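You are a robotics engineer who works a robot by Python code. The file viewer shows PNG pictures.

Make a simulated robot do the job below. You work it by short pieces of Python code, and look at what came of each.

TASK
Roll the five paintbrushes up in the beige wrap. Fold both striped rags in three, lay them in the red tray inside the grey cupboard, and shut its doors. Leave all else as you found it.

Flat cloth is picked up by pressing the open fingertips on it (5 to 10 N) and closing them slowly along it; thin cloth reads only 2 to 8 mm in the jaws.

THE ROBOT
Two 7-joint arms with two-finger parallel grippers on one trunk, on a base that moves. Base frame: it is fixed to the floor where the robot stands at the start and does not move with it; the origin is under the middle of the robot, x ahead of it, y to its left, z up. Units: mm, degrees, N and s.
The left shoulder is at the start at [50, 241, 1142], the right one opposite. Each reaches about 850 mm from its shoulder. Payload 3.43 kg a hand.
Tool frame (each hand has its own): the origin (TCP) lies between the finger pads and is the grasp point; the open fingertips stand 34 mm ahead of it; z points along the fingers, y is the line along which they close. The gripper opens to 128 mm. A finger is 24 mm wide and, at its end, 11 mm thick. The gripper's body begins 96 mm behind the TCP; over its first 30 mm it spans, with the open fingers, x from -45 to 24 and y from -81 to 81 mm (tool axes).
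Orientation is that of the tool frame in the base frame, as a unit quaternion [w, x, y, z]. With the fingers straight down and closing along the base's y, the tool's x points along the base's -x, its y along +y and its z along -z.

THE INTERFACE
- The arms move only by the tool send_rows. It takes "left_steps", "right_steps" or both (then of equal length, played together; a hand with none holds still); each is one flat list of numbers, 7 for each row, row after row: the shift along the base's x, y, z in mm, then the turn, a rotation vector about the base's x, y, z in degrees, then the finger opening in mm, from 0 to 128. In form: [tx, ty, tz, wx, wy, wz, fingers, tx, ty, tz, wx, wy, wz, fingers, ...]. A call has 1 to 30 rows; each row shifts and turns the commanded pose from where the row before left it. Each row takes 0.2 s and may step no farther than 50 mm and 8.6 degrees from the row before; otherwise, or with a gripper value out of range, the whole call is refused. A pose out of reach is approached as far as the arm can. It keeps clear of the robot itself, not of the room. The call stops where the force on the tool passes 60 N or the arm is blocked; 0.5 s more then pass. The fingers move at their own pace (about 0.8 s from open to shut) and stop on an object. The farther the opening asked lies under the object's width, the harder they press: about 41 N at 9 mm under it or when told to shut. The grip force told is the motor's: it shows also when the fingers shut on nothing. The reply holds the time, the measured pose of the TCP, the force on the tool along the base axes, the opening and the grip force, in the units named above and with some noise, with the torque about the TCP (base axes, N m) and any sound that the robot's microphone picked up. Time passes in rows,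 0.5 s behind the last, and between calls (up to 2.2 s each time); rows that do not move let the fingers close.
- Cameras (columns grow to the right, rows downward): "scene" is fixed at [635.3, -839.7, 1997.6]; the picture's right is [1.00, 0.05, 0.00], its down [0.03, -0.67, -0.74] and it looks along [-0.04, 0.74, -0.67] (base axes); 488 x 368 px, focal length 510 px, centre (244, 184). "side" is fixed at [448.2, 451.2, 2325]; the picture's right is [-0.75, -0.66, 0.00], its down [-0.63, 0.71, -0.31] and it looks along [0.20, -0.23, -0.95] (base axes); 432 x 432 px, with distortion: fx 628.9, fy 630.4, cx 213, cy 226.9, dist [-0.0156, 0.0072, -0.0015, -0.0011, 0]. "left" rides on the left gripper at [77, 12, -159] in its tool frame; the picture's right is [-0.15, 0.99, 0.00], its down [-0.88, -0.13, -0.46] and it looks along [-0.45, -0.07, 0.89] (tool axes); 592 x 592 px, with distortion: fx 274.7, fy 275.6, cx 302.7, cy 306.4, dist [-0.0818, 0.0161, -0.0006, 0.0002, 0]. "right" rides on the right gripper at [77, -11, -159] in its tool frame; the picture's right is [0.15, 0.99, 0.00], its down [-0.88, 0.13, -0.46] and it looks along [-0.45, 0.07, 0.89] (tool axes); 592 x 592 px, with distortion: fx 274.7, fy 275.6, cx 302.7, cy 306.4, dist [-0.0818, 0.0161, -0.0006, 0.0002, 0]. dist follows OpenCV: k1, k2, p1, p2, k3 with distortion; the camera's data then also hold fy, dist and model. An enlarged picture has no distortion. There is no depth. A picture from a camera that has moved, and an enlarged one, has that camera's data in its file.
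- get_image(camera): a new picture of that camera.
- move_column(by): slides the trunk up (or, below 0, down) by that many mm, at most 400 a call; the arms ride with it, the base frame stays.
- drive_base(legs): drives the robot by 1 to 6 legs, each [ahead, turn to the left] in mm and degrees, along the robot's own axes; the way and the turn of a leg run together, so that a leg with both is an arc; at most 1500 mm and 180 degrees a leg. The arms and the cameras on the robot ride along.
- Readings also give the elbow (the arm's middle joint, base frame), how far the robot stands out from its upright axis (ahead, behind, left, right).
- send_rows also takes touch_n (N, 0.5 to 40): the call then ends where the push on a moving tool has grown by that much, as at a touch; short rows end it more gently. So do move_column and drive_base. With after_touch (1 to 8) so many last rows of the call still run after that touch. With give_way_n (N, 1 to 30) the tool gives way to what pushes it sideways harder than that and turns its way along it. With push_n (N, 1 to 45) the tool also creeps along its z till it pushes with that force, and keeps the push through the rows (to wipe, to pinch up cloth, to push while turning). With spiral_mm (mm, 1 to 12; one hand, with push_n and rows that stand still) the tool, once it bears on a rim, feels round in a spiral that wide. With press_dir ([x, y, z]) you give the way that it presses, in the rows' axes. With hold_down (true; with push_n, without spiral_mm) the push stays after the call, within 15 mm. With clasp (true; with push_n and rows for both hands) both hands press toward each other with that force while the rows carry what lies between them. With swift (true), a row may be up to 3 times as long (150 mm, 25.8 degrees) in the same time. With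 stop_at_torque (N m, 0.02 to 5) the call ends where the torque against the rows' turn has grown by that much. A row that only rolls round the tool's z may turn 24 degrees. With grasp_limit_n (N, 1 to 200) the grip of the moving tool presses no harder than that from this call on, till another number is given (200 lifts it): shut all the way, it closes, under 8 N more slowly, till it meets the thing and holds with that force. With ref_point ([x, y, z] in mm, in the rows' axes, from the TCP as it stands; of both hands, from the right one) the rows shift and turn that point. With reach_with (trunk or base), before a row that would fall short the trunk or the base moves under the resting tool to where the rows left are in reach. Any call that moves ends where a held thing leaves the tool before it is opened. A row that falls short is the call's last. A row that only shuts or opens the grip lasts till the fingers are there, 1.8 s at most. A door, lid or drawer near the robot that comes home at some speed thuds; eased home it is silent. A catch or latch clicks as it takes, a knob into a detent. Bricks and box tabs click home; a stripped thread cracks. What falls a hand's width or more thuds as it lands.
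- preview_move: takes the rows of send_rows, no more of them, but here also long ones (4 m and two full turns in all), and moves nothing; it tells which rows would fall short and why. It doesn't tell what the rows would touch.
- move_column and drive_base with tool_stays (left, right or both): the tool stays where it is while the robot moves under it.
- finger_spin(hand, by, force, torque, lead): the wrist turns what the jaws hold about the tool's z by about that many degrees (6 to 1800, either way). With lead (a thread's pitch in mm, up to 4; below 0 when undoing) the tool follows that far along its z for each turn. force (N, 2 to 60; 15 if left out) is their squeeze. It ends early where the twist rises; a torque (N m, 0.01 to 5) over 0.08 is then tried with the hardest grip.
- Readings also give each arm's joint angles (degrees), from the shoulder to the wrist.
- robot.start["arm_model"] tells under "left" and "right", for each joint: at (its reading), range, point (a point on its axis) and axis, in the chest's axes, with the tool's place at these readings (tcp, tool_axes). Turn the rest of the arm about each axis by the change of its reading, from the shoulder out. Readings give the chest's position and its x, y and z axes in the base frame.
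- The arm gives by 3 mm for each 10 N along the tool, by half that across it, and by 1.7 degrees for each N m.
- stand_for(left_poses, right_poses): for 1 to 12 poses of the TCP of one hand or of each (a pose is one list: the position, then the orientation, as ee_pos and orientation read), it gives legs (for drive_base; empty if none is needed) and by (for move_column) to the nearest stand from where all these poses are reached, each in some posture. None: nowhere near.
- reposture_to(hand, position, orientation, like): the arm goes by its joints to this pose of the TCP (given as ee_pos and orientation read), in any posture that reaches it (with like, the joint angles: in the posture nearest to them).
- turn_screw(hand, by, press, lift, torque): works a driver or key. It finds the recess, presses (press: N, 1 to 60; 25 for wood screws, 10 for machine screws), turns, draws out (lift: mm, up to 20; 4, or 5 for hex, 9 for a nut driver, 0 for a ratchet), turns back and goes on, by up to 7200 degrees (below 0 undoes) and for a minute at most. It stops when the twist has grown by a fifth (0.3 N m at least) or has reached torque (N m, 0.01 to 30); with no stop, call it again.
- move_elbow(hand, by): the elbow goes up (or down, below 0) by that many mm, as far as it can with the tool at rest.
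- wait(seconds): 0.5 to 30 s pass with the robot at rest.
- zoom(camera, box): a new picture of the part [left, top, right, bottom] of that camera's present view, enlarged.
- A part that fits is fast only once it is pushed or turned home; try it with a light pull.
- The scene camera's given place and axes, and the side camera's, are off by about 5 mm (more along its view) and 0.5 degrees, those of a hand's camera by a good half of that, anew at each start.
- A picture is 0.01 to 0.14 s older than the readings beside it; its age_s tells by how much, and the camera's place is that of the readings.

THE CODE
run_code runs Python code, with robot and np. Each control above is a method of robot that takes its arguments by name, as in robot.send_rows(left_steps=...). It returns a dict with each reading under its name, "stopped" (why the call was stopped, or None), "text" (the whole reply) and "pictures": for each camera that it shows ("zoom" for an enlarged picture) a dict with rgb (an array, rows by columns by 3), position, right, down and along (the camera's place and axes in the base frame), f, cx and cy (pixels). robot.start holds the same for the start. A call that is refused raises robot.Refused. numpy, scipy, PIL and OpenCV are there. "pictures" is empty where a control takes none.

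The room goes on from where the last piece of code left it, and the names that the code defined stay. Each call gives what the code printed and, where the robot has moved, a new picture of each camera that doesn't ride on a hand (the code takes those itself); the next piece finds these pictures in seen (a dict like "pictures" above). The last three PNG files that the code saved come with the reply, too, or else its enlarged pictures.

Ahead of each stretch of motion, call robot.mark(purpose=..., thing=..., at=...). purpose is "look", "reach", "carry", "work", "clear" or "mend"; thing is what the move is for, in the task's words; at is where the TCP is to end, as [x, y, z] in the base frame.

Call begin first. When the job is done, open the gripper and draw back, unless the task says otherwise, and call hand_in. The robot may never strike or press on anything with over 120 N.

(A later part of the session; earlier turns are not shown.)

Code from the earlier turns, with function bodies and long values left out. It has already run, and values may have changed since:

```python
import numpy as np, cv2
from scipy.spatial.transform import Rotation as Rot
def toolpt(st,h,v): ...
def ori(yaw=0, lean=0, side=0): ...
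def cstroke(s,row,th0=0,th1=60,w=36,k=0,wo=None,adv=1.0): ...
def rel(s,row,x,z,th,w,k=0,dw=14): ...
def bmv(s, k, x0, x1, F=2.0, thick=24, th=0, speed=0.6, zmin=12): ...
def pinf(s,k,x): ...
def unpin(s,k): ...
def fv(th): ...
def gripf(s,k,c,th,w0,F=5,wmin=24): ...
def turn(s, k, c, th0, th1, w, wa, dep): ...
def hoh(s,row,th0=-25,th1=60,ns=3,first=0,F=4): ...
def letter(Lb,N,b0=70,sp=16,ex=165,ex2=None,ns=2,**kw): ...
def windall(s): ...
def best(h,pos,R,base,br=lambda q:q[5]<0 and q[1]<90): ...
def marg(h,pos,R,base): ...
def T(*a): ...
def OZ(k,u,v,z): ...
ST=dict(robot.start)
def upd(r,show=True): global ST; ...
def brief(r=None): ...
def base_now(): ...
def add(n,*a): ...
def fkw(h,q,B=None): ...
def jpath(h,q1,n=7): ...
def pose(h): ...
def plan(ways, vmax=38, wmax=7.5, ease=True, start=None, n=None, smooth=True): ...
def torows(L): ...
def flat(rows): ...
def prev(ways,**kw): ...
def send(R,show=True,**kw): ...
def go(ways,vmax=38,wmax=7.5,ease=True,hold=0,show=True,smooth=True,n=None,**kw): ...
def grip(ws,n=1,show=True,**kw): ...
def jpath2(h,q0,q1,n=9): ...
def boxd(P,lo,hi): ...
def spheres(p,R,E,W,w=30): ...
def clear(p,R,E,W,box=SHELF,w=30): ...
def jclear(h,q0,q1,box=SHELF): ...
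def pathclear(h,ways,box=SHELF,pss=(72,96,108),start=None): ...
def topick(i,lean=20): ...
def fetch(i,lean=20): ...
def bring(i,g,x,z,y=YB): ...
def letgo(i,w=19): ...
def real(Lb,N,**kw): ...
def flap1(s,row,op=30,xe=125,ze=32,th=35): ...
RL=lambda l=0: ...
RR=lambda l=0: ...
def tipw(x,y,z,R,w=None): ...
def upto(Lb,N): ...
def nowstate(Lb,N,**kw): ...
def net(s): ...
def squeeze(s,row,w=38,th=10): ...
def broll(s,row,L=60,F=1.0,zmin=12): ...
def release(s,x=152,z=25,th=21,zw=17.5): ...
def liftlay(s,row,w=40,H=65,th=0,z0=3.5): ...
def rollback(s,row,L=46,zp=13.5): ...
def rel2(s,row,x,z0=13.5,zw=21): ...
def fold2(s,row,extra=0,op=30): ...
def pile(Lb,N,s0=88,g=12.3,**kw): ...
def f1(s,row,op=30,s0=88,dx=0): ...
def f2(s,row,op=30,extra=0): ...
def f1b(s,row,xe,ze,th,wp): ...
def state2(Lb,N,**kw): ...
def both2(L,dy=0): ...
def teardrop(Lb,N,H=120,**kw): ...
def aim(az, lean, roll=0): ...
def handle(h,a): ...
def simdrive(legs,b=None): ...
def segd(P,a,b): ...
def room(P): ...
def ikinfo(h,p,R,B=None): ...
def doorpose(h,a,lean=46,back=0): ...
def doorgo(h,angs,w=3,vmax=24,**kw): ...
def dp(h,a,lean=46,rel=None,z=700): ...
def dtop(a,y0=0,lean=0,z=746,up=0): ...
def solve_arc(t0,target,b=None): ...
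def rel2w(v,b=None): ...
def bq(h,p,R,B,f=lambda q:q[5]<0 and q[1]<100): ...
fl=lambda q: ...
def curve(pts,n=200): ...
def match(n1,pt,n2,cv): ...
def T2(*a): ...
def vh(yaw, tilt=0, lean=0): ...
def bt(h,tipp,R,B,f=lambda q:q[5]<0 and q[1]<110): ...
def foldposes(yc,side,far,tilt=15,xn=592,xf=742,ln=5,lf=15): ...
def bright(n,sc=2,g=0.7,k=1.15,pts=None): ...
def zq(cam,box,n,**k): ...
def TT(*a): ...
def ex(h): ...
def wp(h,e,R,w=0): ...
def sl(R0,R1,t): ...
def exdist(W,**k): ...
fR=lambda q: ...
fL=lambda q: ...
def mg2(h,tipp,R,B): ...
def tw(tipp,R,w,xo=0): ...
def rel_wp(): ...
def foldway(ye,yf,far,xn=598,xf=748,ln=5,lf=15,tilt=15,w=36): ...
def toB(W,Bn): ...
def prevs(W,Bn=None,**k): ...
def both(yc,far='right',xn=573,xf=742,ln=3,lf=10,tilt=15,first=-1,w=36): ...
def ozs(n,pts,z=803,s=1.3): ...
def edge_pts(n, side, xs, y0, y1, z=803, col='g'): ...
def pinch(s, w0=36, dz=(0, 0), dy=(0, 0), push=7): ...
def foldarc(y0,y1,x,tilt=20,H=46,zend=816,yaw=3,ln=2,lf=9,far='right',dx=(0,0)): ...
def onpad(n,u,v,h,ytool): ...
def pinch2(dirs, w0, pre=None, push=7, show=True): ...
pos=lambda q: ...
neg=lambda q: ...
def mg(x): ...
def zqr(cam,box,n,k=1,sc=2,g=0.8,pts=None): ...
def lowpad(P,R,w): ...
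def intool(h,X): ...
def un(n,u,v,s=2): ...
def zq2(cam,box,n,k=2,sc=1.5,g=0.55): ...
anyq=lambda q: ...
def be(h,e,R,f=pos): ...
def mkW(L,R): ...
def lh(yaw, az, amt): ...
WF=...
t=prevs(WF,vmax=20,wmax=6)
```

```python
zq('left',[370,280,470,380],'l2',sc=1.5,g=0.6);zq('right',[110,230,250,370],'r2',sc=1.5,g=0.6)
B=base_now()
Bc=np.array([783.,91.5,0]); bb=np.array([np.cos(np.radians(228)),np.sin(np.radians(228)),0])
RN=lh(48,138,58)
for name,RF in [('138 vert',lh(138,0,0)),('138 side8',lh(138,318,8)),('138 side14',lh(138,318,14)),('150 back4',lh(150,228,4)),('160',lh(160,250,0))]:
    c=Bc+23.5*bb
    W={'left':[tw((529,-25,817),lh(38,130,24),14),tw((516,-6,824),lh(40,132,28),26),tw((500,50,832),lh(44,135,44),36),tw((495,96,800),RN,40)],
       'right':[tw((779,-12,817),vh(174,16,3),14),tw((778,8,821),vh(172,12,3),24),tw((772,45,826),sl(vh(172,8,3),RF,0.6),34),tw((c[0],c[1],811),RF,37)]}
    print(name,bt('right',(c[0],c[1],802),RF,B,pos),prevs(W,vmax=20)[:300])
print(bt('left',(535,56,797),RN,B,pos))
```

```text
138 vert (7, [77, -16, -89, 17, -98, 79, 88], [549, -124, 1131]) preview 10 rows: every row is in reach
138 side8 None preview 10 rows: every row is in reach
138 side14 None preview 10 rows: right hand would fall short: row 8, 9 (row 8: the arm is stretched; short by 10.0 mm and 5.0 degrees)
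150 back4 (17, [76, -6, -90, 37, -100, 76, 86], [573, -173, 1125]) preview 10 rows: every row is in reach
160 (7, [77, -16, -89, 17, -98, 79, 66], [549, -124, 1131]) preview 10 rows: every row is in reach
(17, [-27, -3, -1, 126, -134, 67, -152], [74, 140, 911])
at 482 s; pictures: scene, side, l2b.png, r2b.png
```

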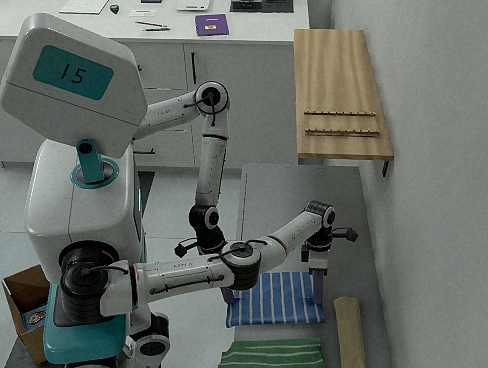

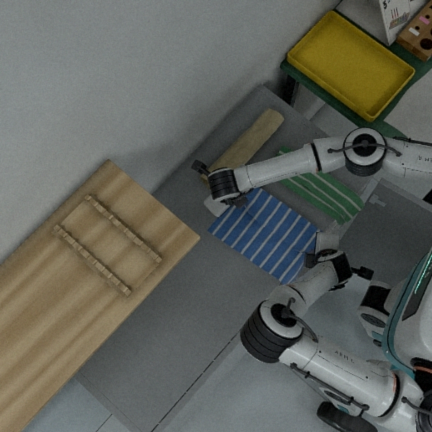

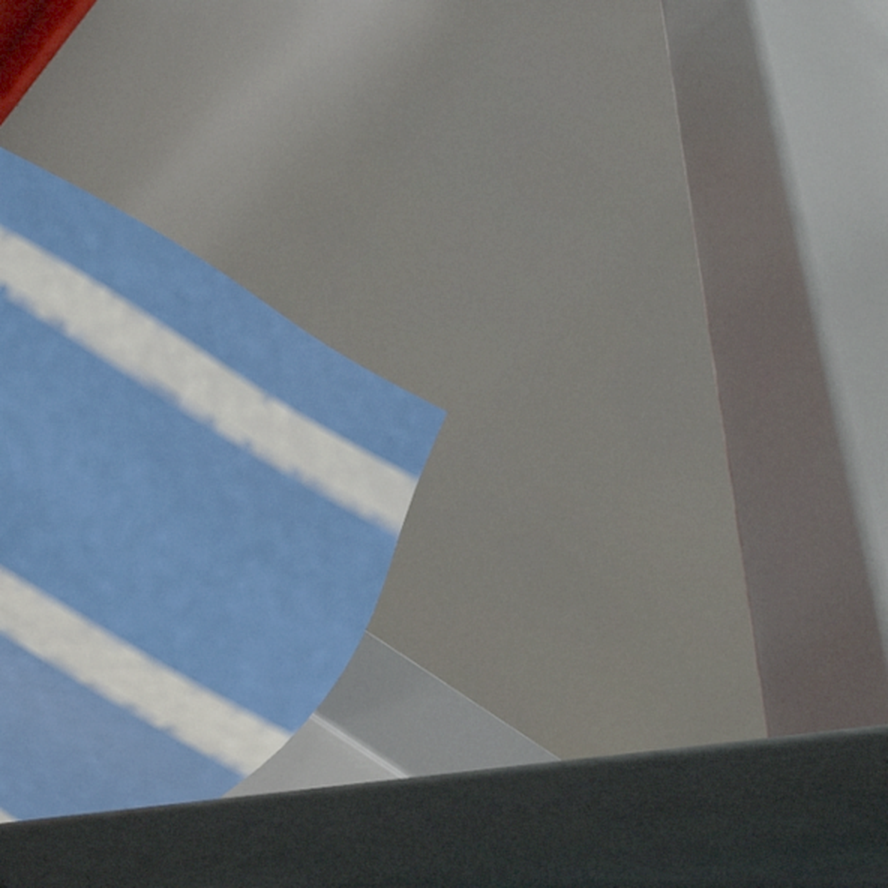

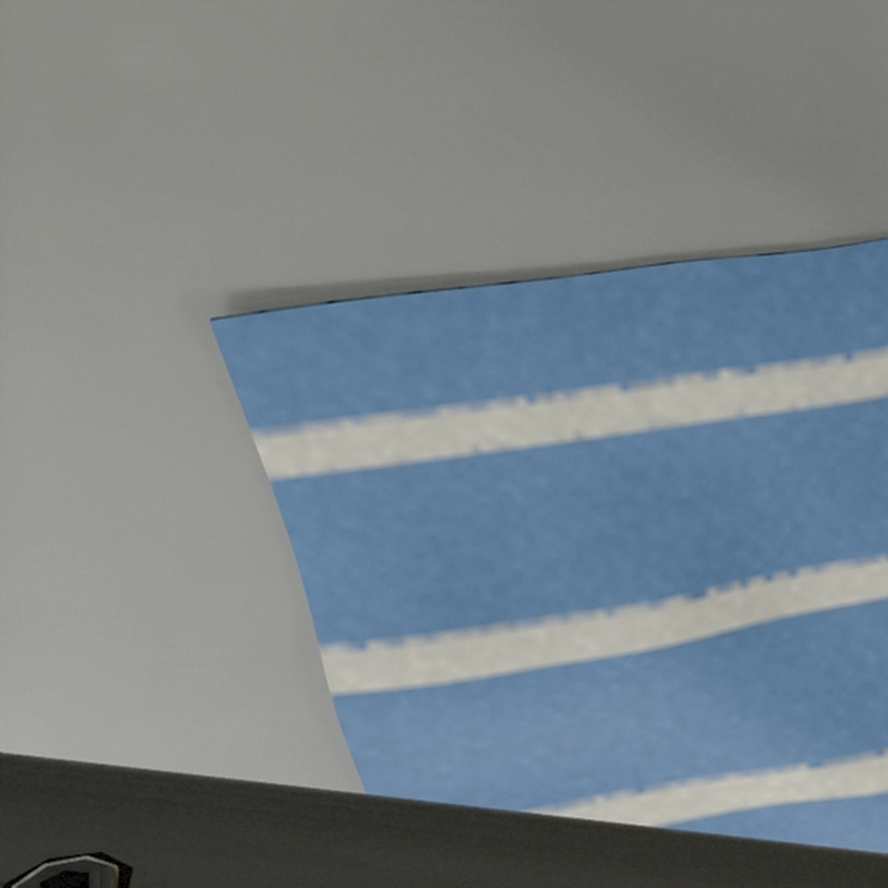

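```python
Bc=OZ('r2',210/1.5,319/1.5,803);print(Bc)
c=Bc+23.5*bb
RF=vh(138,0,0); RN=vh(3,0,2)
W={'left':[tw((530,-26,817),lh(38,130,24),14),tw((524,-10,824),lh(34,125,22),26),tw((546,22,830),lh(18,115,10),34),tw((573,48.5,811),RN,36)],
   'right':[tw((779,-12,817),vh(174,16,3),14),tw((778,8,821),vh(170,11,3),24),tw((772,42,826),vh(153,4,2),34),tw((c[0],c[1],811),RF,37)]}
t=prevs(W,vmax=[6,10,20,18],wmax=6);print(t)
if 'every row' in t:
    robot.mark(purpose='reach',thing='blue striped rag',at=[572,48,845])
    r=go(W,vmax=[6,10,20,18],wmax=6)
    zq('scene',[210,260,340,345],'c6',sc=2,g=0.7);zq('left',[170,190,400,420],'l1',sc=1.5,g=0.6);zq('right',[220,190,450,420],'r1',sc=1.5,g=0.6)
```

```text
[784.7  91.9 803. ]
preview 12 rows: every row is in reach
left [571.4, 48.0, 845.1] F [-1.6, 0.5, 0.8] w 35.0 g 0.0 q [105, 7, -129, 102, -83, 51, -101] E [481.0, 272.0, 1265.0]
right [768.5, 73.7, 844.7] F [0.3, -1.7, 1.7] w 34.7 g 0.0 q [78, -13, -92, 23, -95, 80, 91] E [560.0, -135.0, 1136.0]
base [191.5, -62.1, 12.5] chest [194.9, -62.2, 1196.8] t 484.4
at 484 s; pictures: scene, side, c6b.png, l1b.png, r1b.png
```

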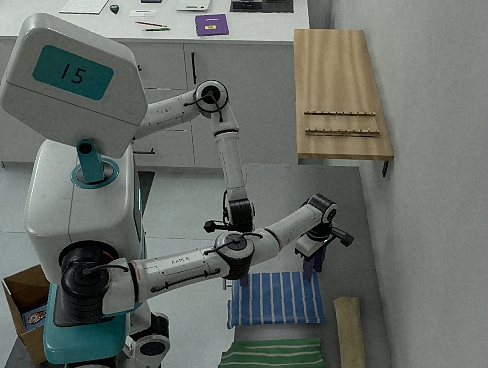

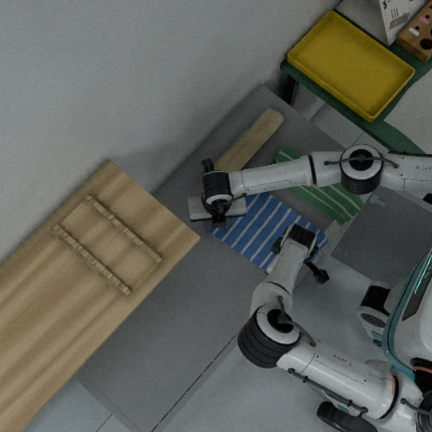

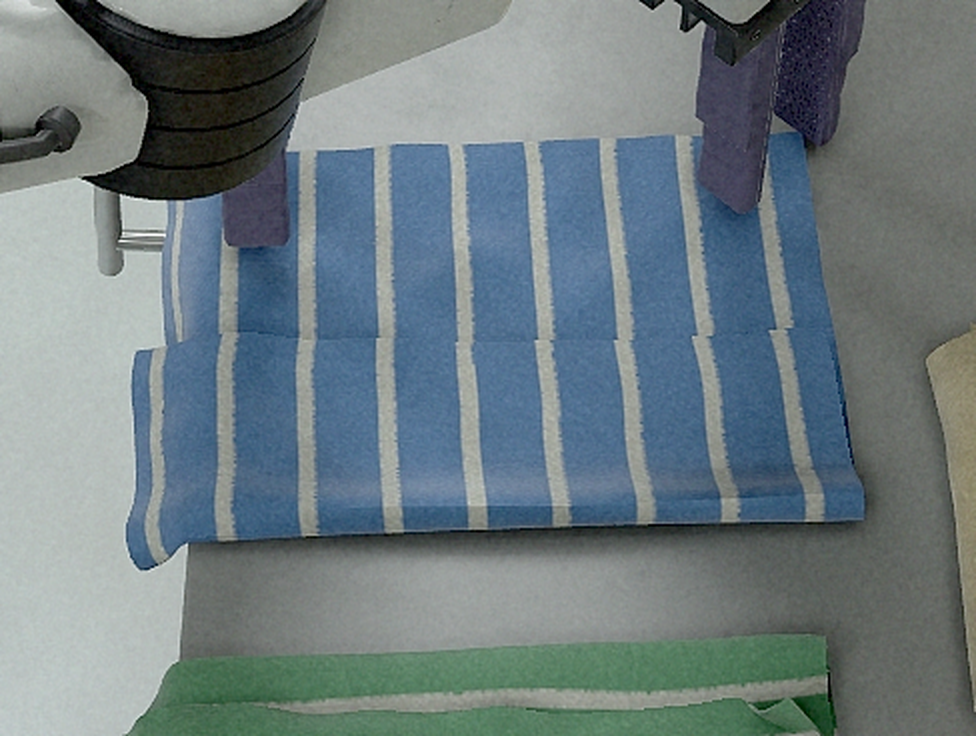

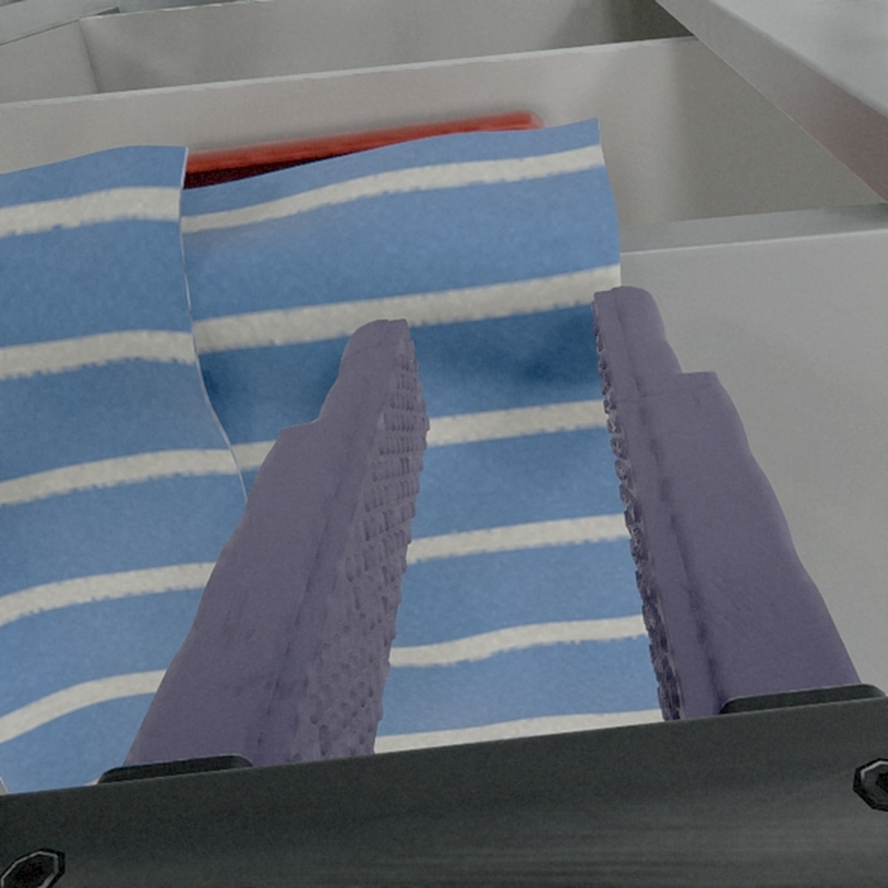

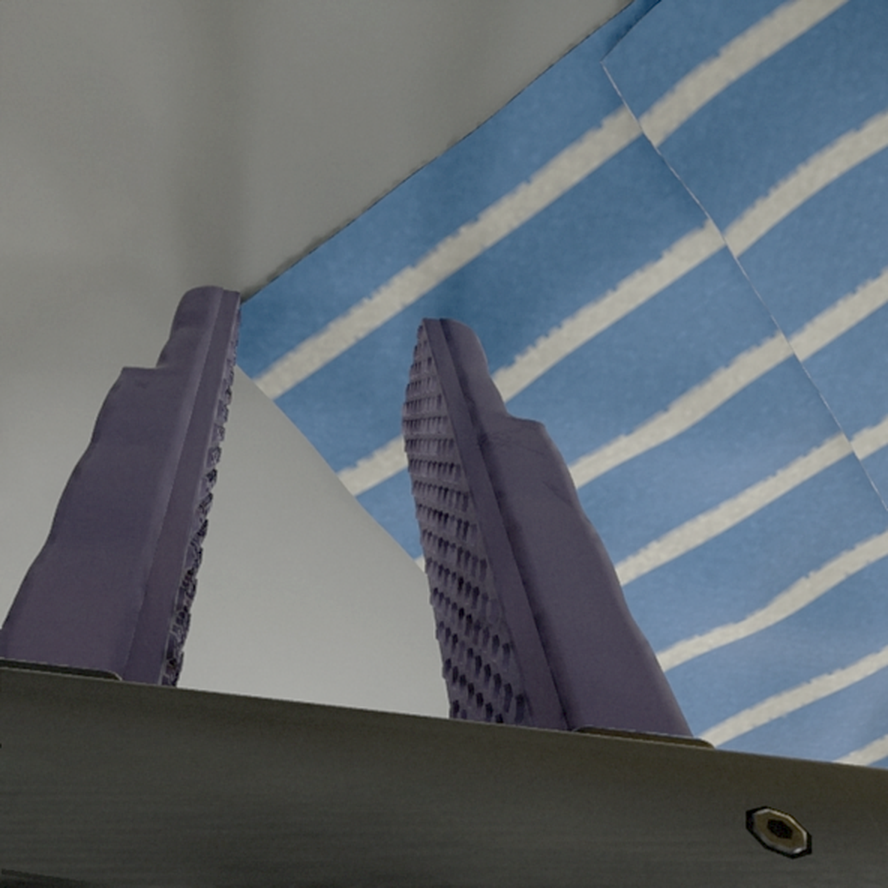

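```python
print([OZ('l1',u/1.5,v/1.5,803) for u,v in [(620,255),(620,283)]], 'flap edge',[OZ('l1',u/1.5,v/1.5,807) for u,v in [(197,360),(240,480)]])
print([OZ('r1',u/1.5,v/1.5,803) for u,v in [(245,303),(330,240),(240,368),(355,497)]],'flap corner',OZ('r1',602/1.5,63/1.5,807))
for h in ['left','right']:
    for v in [(0,17.5,34),(0,-17.5,34)]: print(h,v,toolpt(ST,h,v))
```

```text
[array([554.5,  71. , 803. ]), array([560.3,  70.8, 803. ])] flap edge [array([567.4, -15.8, 807. ]), array([596.1, -13.4, 807. ])]
[array([785.9,  81.8, 803. ]), array([787.2,  60.3, 803. ]), array([774.8,  90.9, 803. ]), array([735.4,  87.5, 803. ])] flap corner [788.2   1.3 807. ]
left (0, 17.5, 34) [571.6  65.3 811. ]
left (0, -17.5, 34) [573.4  30.3 811.2]
right (0, 17.5, 34) [756.8  60.6 810.7]
right (0, -17.5, 34) [780.1  86.7 810.7]
at 484 s; pictures: none, as the robot has not moved
```

```python
def arc2(tl=-14,tr=-18):
    return {'left':[tw((574,16,836),vh(3,tl*0.15,3),0),tw((576,-16,845),vh(3,tl*0.5,4),0),tw((576,-48,816),vh(3,tl,5),0)],
            'right':[tw((758,45,838),vh(156,tr*0.15,0),0),tw((761,0,850),vh(192,tr*0.55,0),0),tw((763,-44,817),vh(228,tr,0),0)]}
W0={'left':[tw((573.4,31,802),RN,0)],'right':[tw((757,61,802),RF,0)]}
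for tl in (-20,-14,-8):
    A=arc2(tl); print(tl,prevs({h:W0[h]+A[h] for h in A},vmax=22)[:300])
```

```text
-20 preview 15 rows: every row is in reach
-14 preview 15 rows: every row is in reach
-8 preview 15 rows: every row is in reach
at 484 s; pictures: scene, side
```

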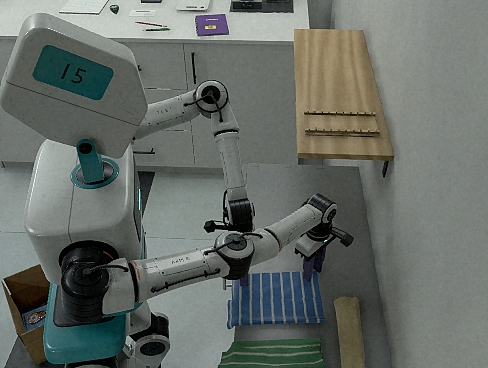

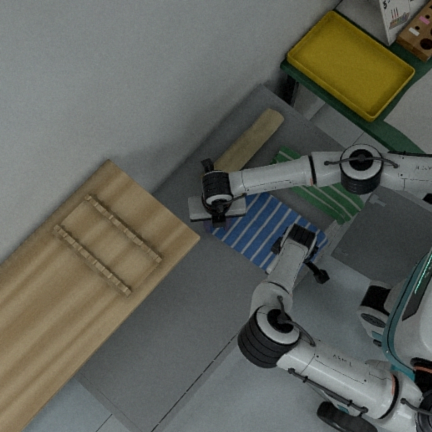

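```python
robot.mark(purpose='reach',thing='blue striped rag',at=[572,31,836])
r=pinch2({'left':[0.05,-0.999,0],'right':bb},{'left':35,'right':35},pre={'left':[0,0.7,-6],'right':[0.3,0.3,-5.5]})
zq('left',[200,200,420,420],'l1',sc=1.5);zq('right',[200,200,420,420],'r1',sc=1.5)
```

```text
left [572.6, 33.4, 835.5] F [-0.6, 0.6, 4.4] w 2.0 g 40.7 q [103, 4, -129, 100, -84, 51, -100] E [487.0, 257.0, 1256.0]
right [759.4, 63.3, 836.3] F [2.5, 2.4, 7.0] w 1.7 g 40.5 q [78, -7, -93, 35, -96, 79, 97] E [575.0, -167.0, 1130.0]
base [191.5, -62.1, 12.5] chest [193.9, -62.2, 1196.8] t 487.2
at 487 s; pictures: scene, side, l1b.png, r1b.png
```

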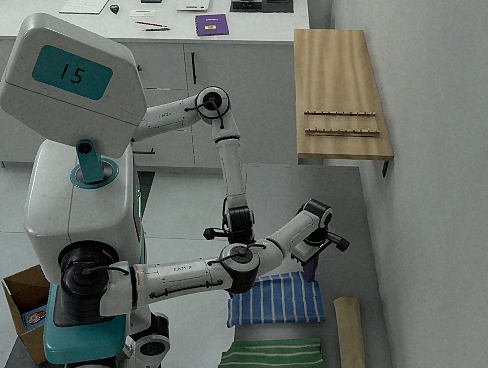

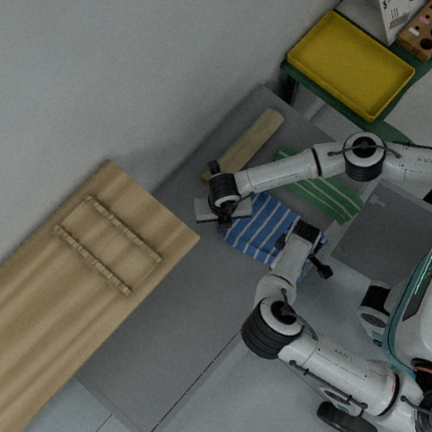

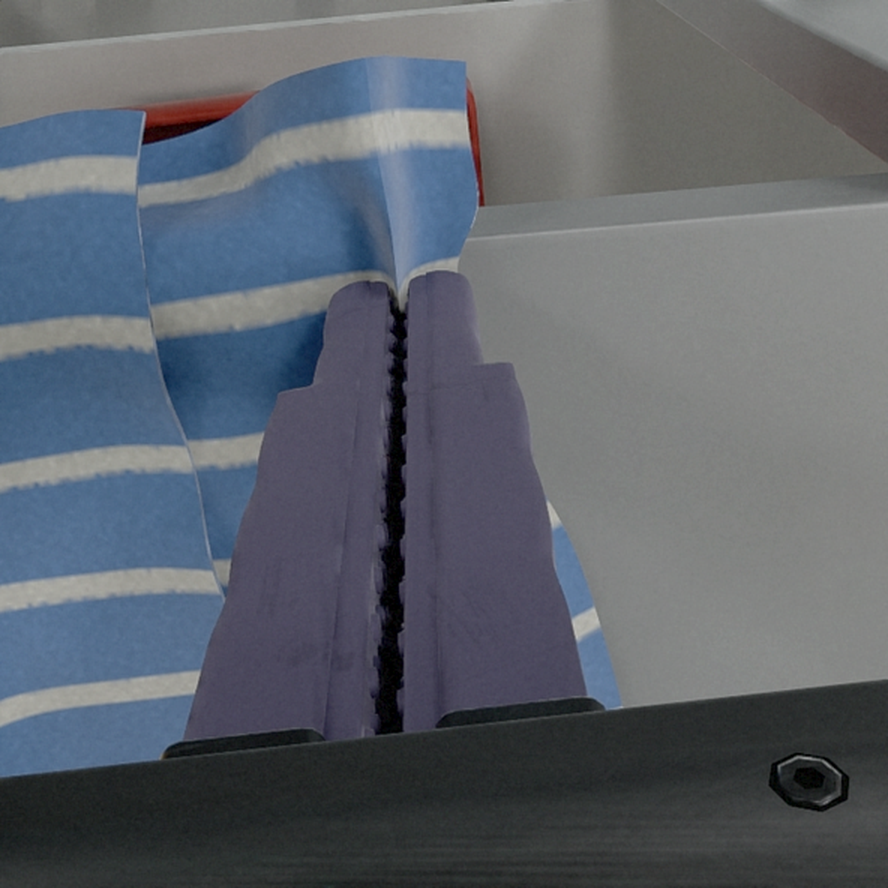

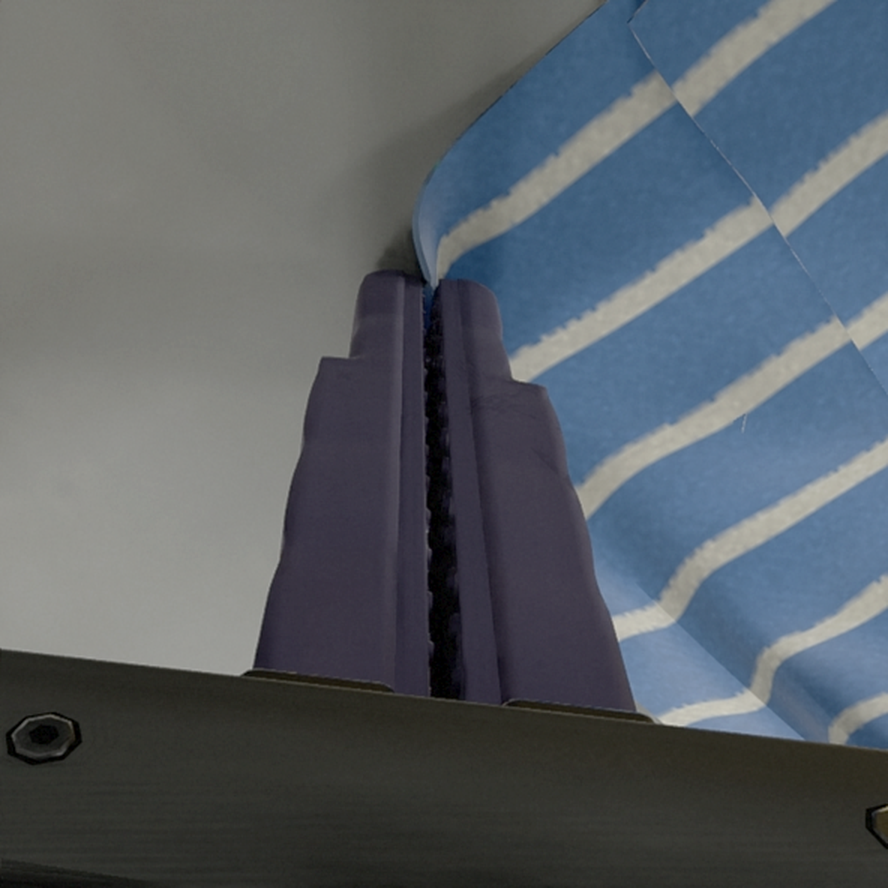

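```python
A={'left':[tw((574,19,837),vh(3,-3,3),0),tw((576,-15,846),vh(3,-10,4),0),tw((576,-49,817),vh(3,-20,5),0)],
   'right':[tw((760,47,839),vh(156,-3,0),0),tw((763,0,852),vh(192,-10,0),0),tw((765,-46,818),vh(228,-18,0),0)]}
t=prevs(A,vmax=20);print(t)
if 'every row' in t:
    robot.mark(purpose='work',thing='blue striped rag',at=np.round(A['left'][-1][0]).tolist())
    r=go(A,vmax=20,wmax=7.5)
    zq('side',[210,150,350,290],'s3',sc=2);zq('left',[190,170,450,430],'l1',sc=1.5,g=0.6);zq('right',[170,170,430,430],'r1',sc=1.5,g=0.6)
```

```text
preview 14 rows: every row is in reach
left [573.4, -61.6, 847.3] F [-2.1, 0.0, 0.8] w 2.0 g 41.1 q [80, -16, -105, 77, -104, 95, -95] E [494.0, 145.0, 1141.0]
right [764.4, -57.7, 846.8] F [0.6, 0.1, 0.0] w 1.7 g 40.9 q [74, 31, -87, 75, -92, 66, 6] E [586.0, -367.0, 1120.0]
base [191.5, -62.1, 12.5] chest [194.5, -62.1, 1197.4] t 491.3
at 491 s; pictures: scene, side, s3b.png, l1b.png, r1b.png
```

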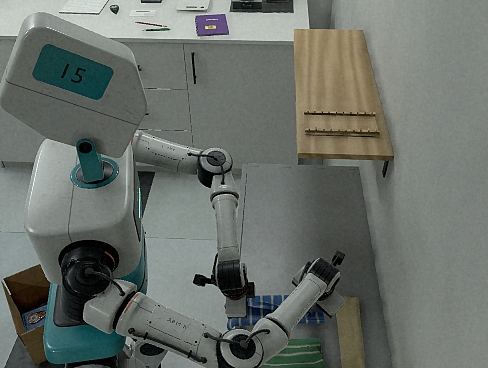

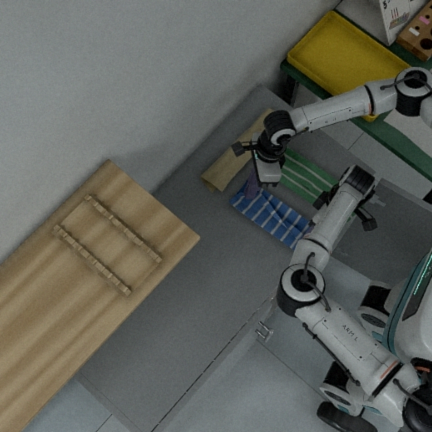

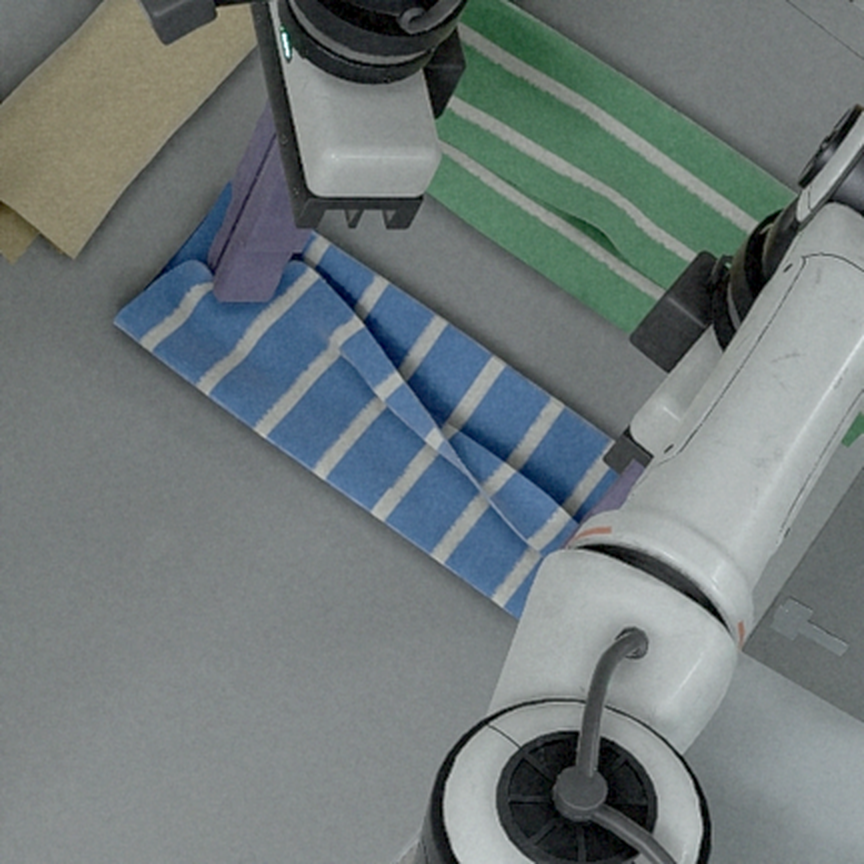

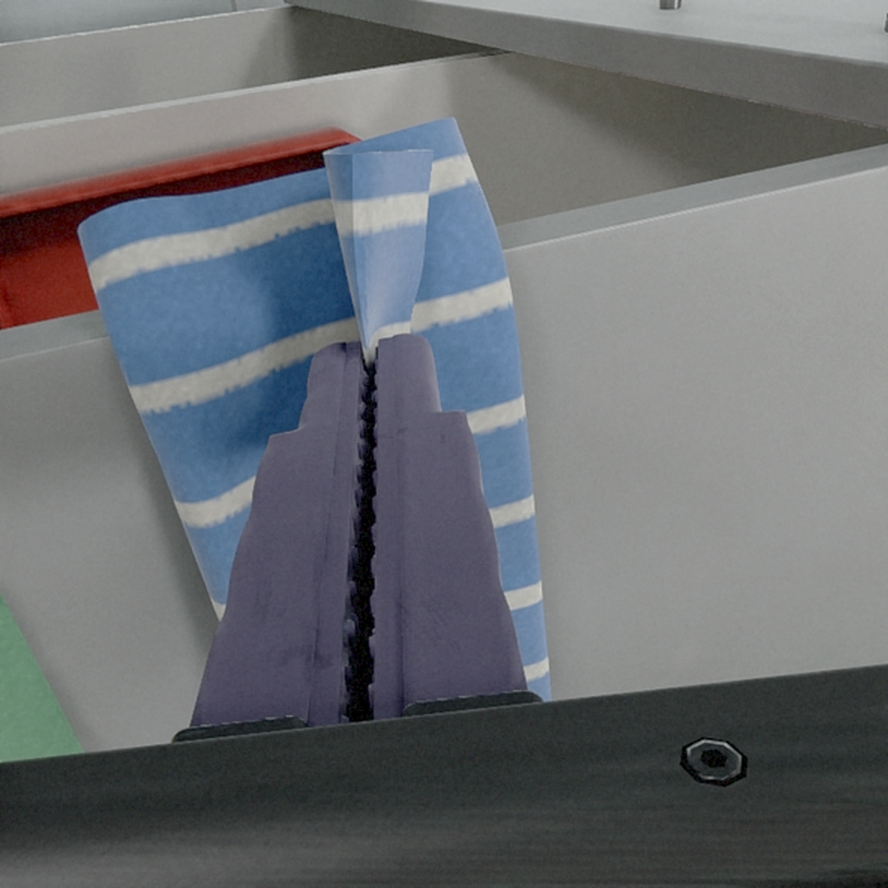

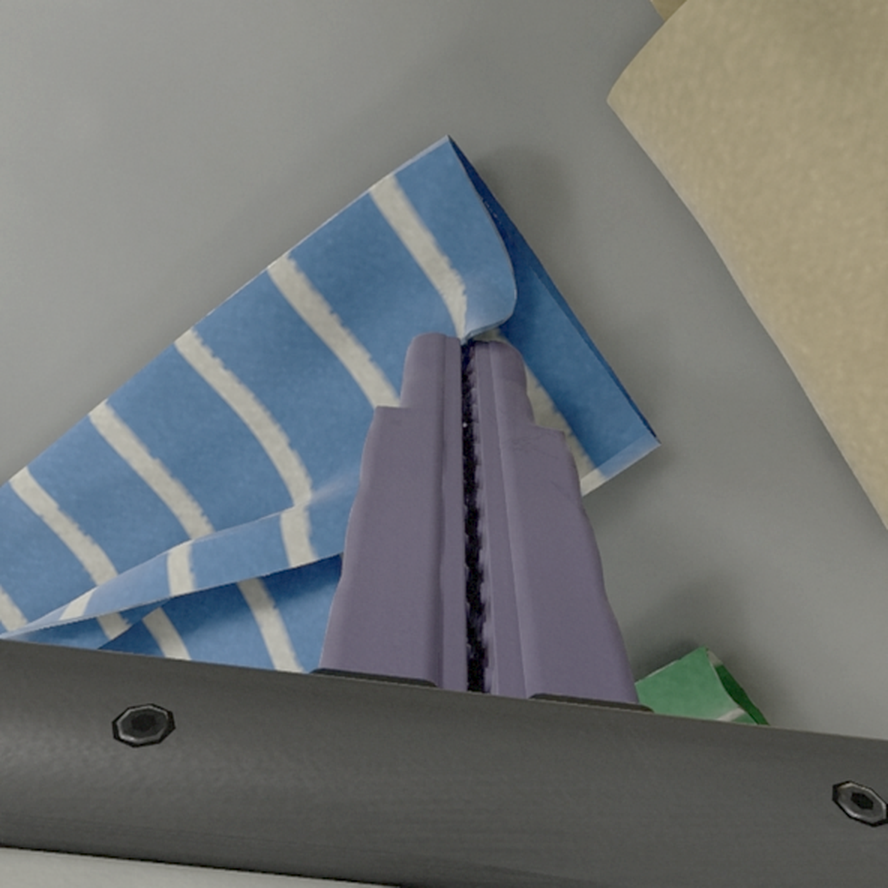

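```python
W={'left':[tw((576,-48,818),vh(3,-17,4),22),tw((567,-44,828),vh(3,-6,4),36)]}
S={'left':[tw((566,-61,821),vh(3,-4,3),37),tw((565,-86,816),vh(3,-1,3),37),tw((566,-116,815),vh(3,0,3),37),tw((564,-126,840),vh(3,3,3),37)]}
t=prevs({'left':W['left']+S['left']},vmax=12);print(t)
if 'every row' in t:
    robot.mark(purpose='work',thing='blue striped rag',at=[564,-126,874])
    r=go(W,vmax=10,wmax=5)
    zq('left',[215,205,395,385],'l2',sc=1.5);zq('scene',[210,270,340,345],'c6',sc=2,g=0.7)
```

```text
preview 11 rows: every row is in reach
left [564.3, -47.7, 861.1] F [-1.1, -0.6, 0.3] w 36.0 g 0.0 q [80, -2, -99, 93, -105, 87, -93] E [495.0, 221.0, 1143.0]
right [764.4, -58.1, 846.4] F [0.1, 0.3, 0.1] w 1.7 g 41.2 q [74, 31, -87, 75, -92, 67, 6] E [586.0, -367.0, 1120.0]
base [191.5, -62.1, 12.5] chest [194.8, -62.2, 1196.8] t 492.7
at 493 s; pictures: scene, side, l2b.png, c6b.png
```

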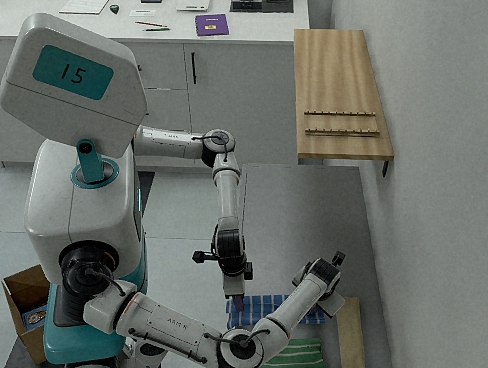

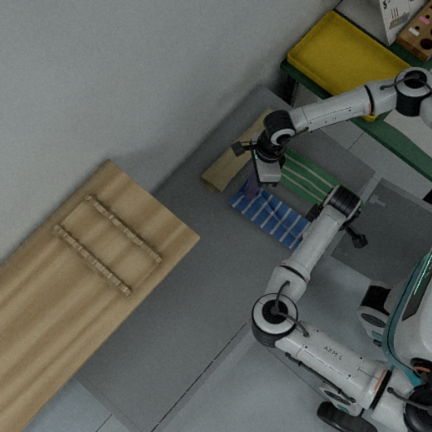

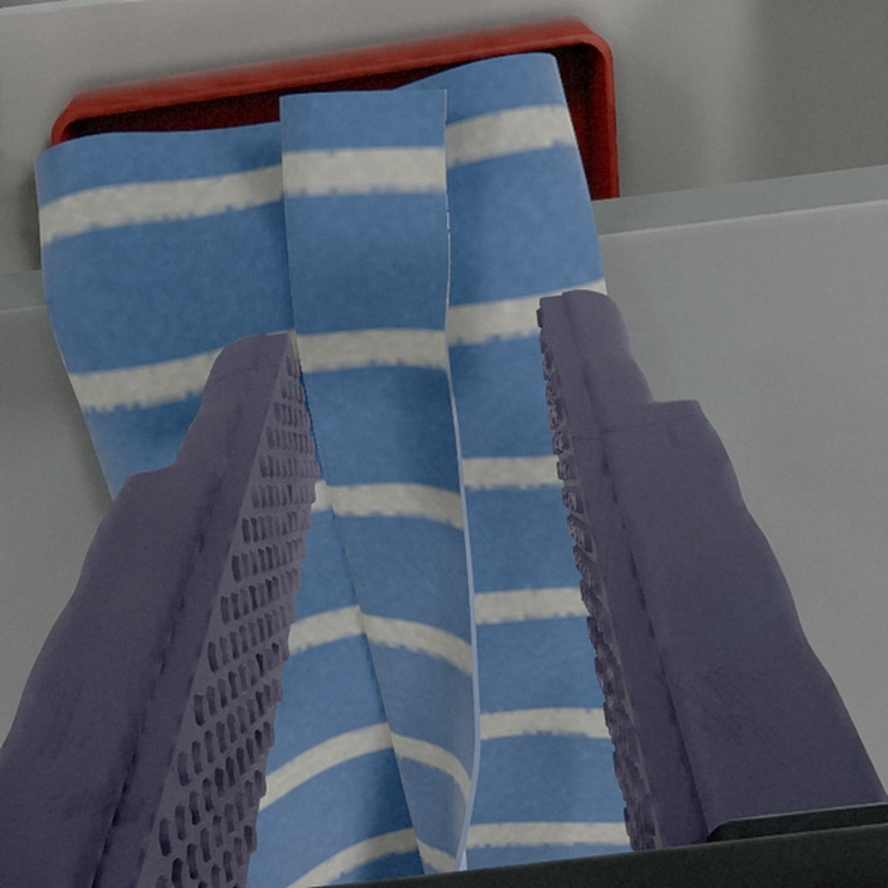

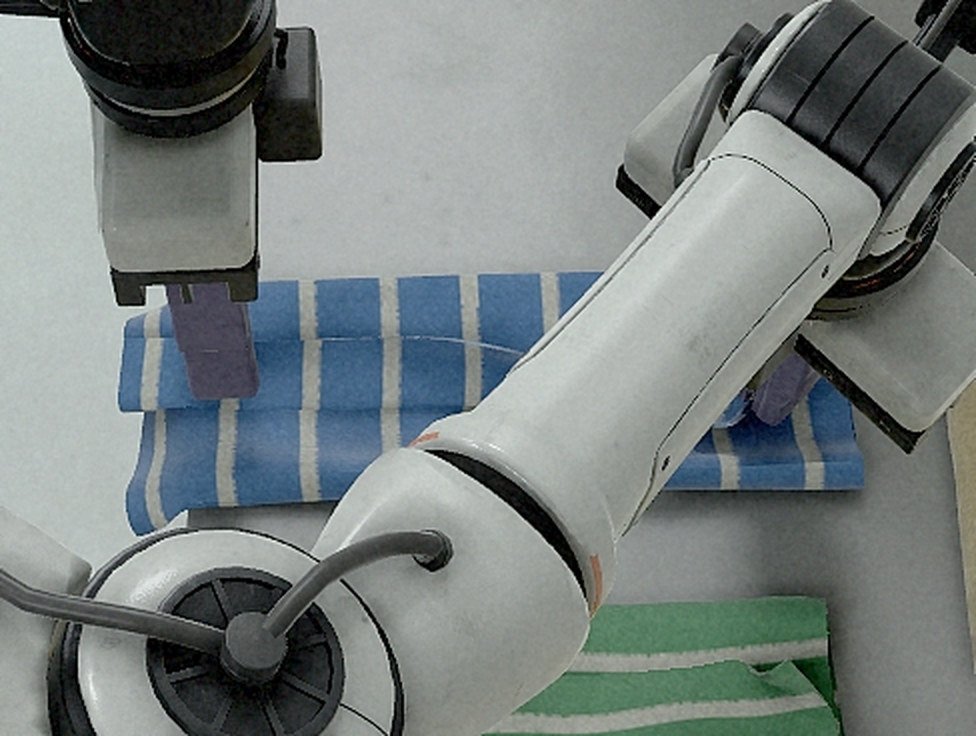

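```python
zq('scene',[215,285,275,330],'c7',sc=2,g=0.7); zq('side',[270,205,330,265],'s3',sc=2)
print('hem corner',TT(('l2',447,90,1.5),('c6',124,338,2)))
print('hem fold end',TT(('l2',280,96,1.5),('c6',118,410,2)))
print('crease2 end',TT(('l2',553,54,1.5),('c6',126,320,2)))
print('crease1 end',TT(('l2',36,155,1.5),('c6',133,532,2)))
print('hem edge s3',TT(('l2',463,510,1.5),('c6',311,341,2)),TT(('l2',472,657,1.5),('c6',391,337,2)))
print('hem fold s3',TT(('l2',330,497,1.5),('c6',310,408,2)))
print('crease2 s1',TT(('l2',575,125,1.5),('c6',155,313,2)))
```

```text
hem corner (array([528.2, -34.8, 802.4]), [0.6, 0.6])
hem fold end (array([527.9, -60.8, 795.2]), [0.7, 0.7])
crease2 end (array([527.6, -15.7, 786.7]), [0.3, 0.3])
crease1 end (array([ 536.1, -103.2,  782.9]), [1.1, 1.1])
hem edge s3 (array([597.8, -39.5, 813.2]), [0.2, 0.2]) (array([626.6, -40.4, 818.5]), [0.8, 0.8])
hem fold s3 (array([597.9, -62.1, 803.5]), [1.0, 1.0])
crease2 s1 (array([538.8, -13.2, 789.1]), [0.8, 0.8])
at 493 s; pictures: c7b.png, s3b.png
```

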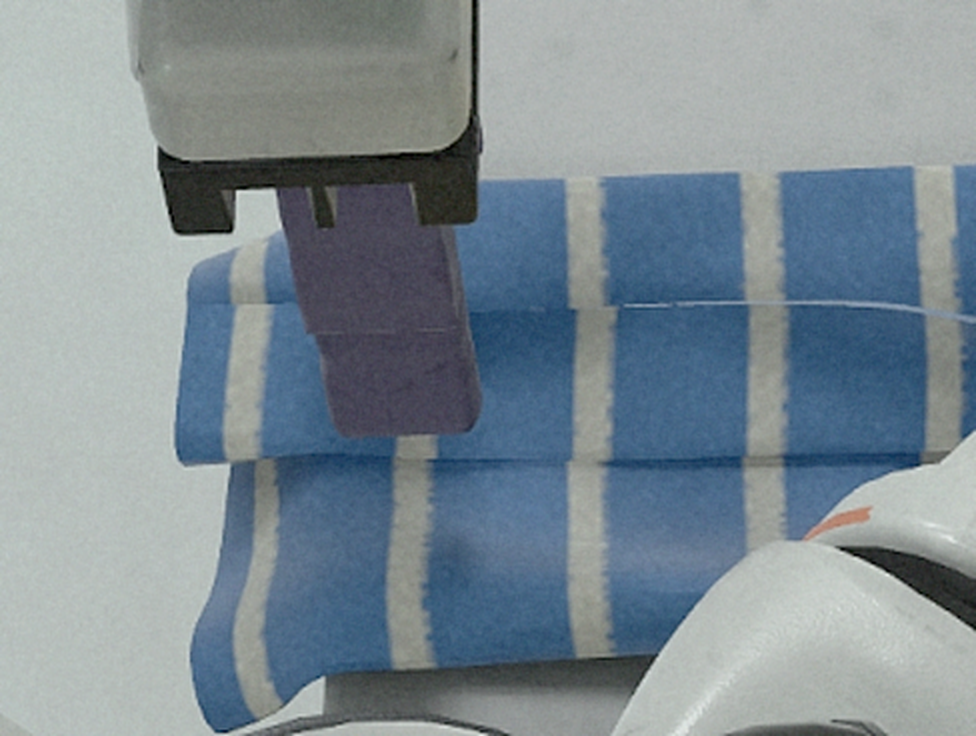

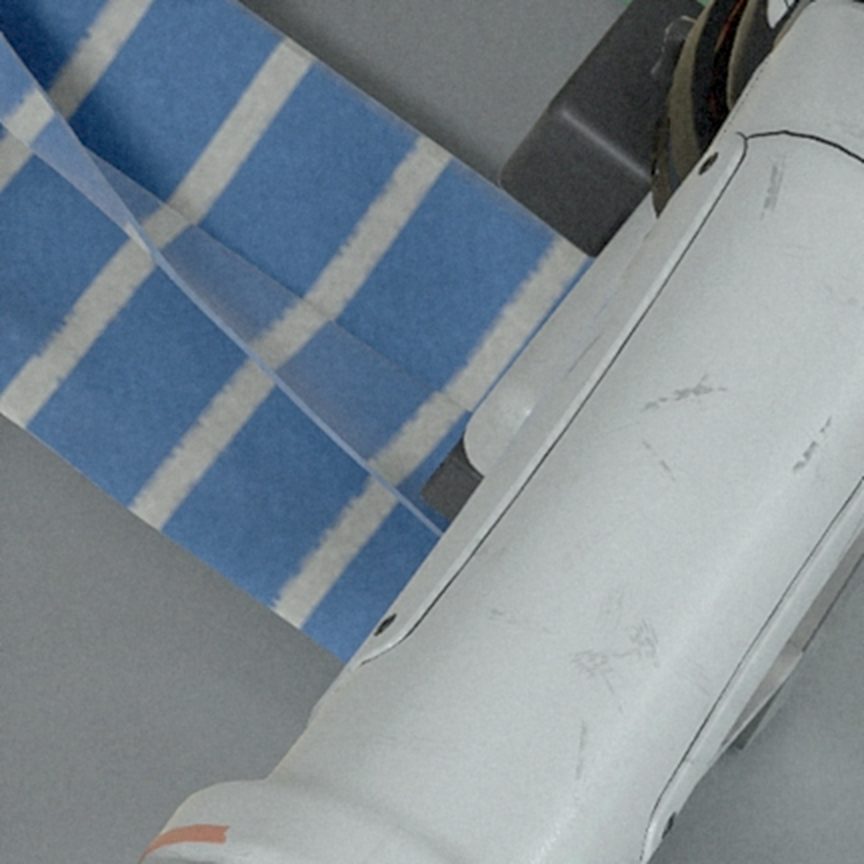

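```python
def opad(P,R,w,side=1):
    # P: tip of the finger on the +y side
    s=np.sign(R[1,1])*side; return (np.array(P,float)-34*R[:,2]-s*w/2*R[:,1],R,w)
W1={'left':[opad((545,-26,818),vh(3,8,14),40),opad((537,-31,795),vh(3,15,20),40)]}
W2={'left':[opad((537,-39,796),vh(3,15,20),38),opad((537,-46,806),vh(3,11,20),30),opad((537,-55,812),vh(3,6,20),16),opad((537,-60,812),vh(3,0,20),2)[:2]+(0,)]}
t=prevs({'left':W1['left']+W2['left']},vmax=12);print(t)
if 'every row' in t:
    robot.mark(purpose='mend',thing='blue striped rag',at=np.round(W2['left'][-1][0]).tolist())
    r=go(W1,vmax=12,wmax=6)
    zq('left',[215,205,395,385],'l2',sc=1.5);zq('scene',[205,280,275,335],'c6',sc=2,g=0.7)
```

```text
preview 9 rows: every row is in reach
left [525.9, -41.6, 831.4] F [-1.7, -0.1, 1.4] w 39.1 g 0.1 q [72, 16, -106, 120, -139, 70, -72] E [457.0, 311.0, 1099.0]
right [764.3, -58.0, 846.4] F [0.0, 0.3, 0.1] w 1.7 g 41.2 q [74, 31, -87, 75, -92, 67, 6] E [586.0, -367.0, 1120.0]
base [191.5, -62.1, 12.5] chest [194.7, -62.1, 1196.8] t 494.3
at 494 s; pictures: scene, side, l2b.png, c6b.png
```

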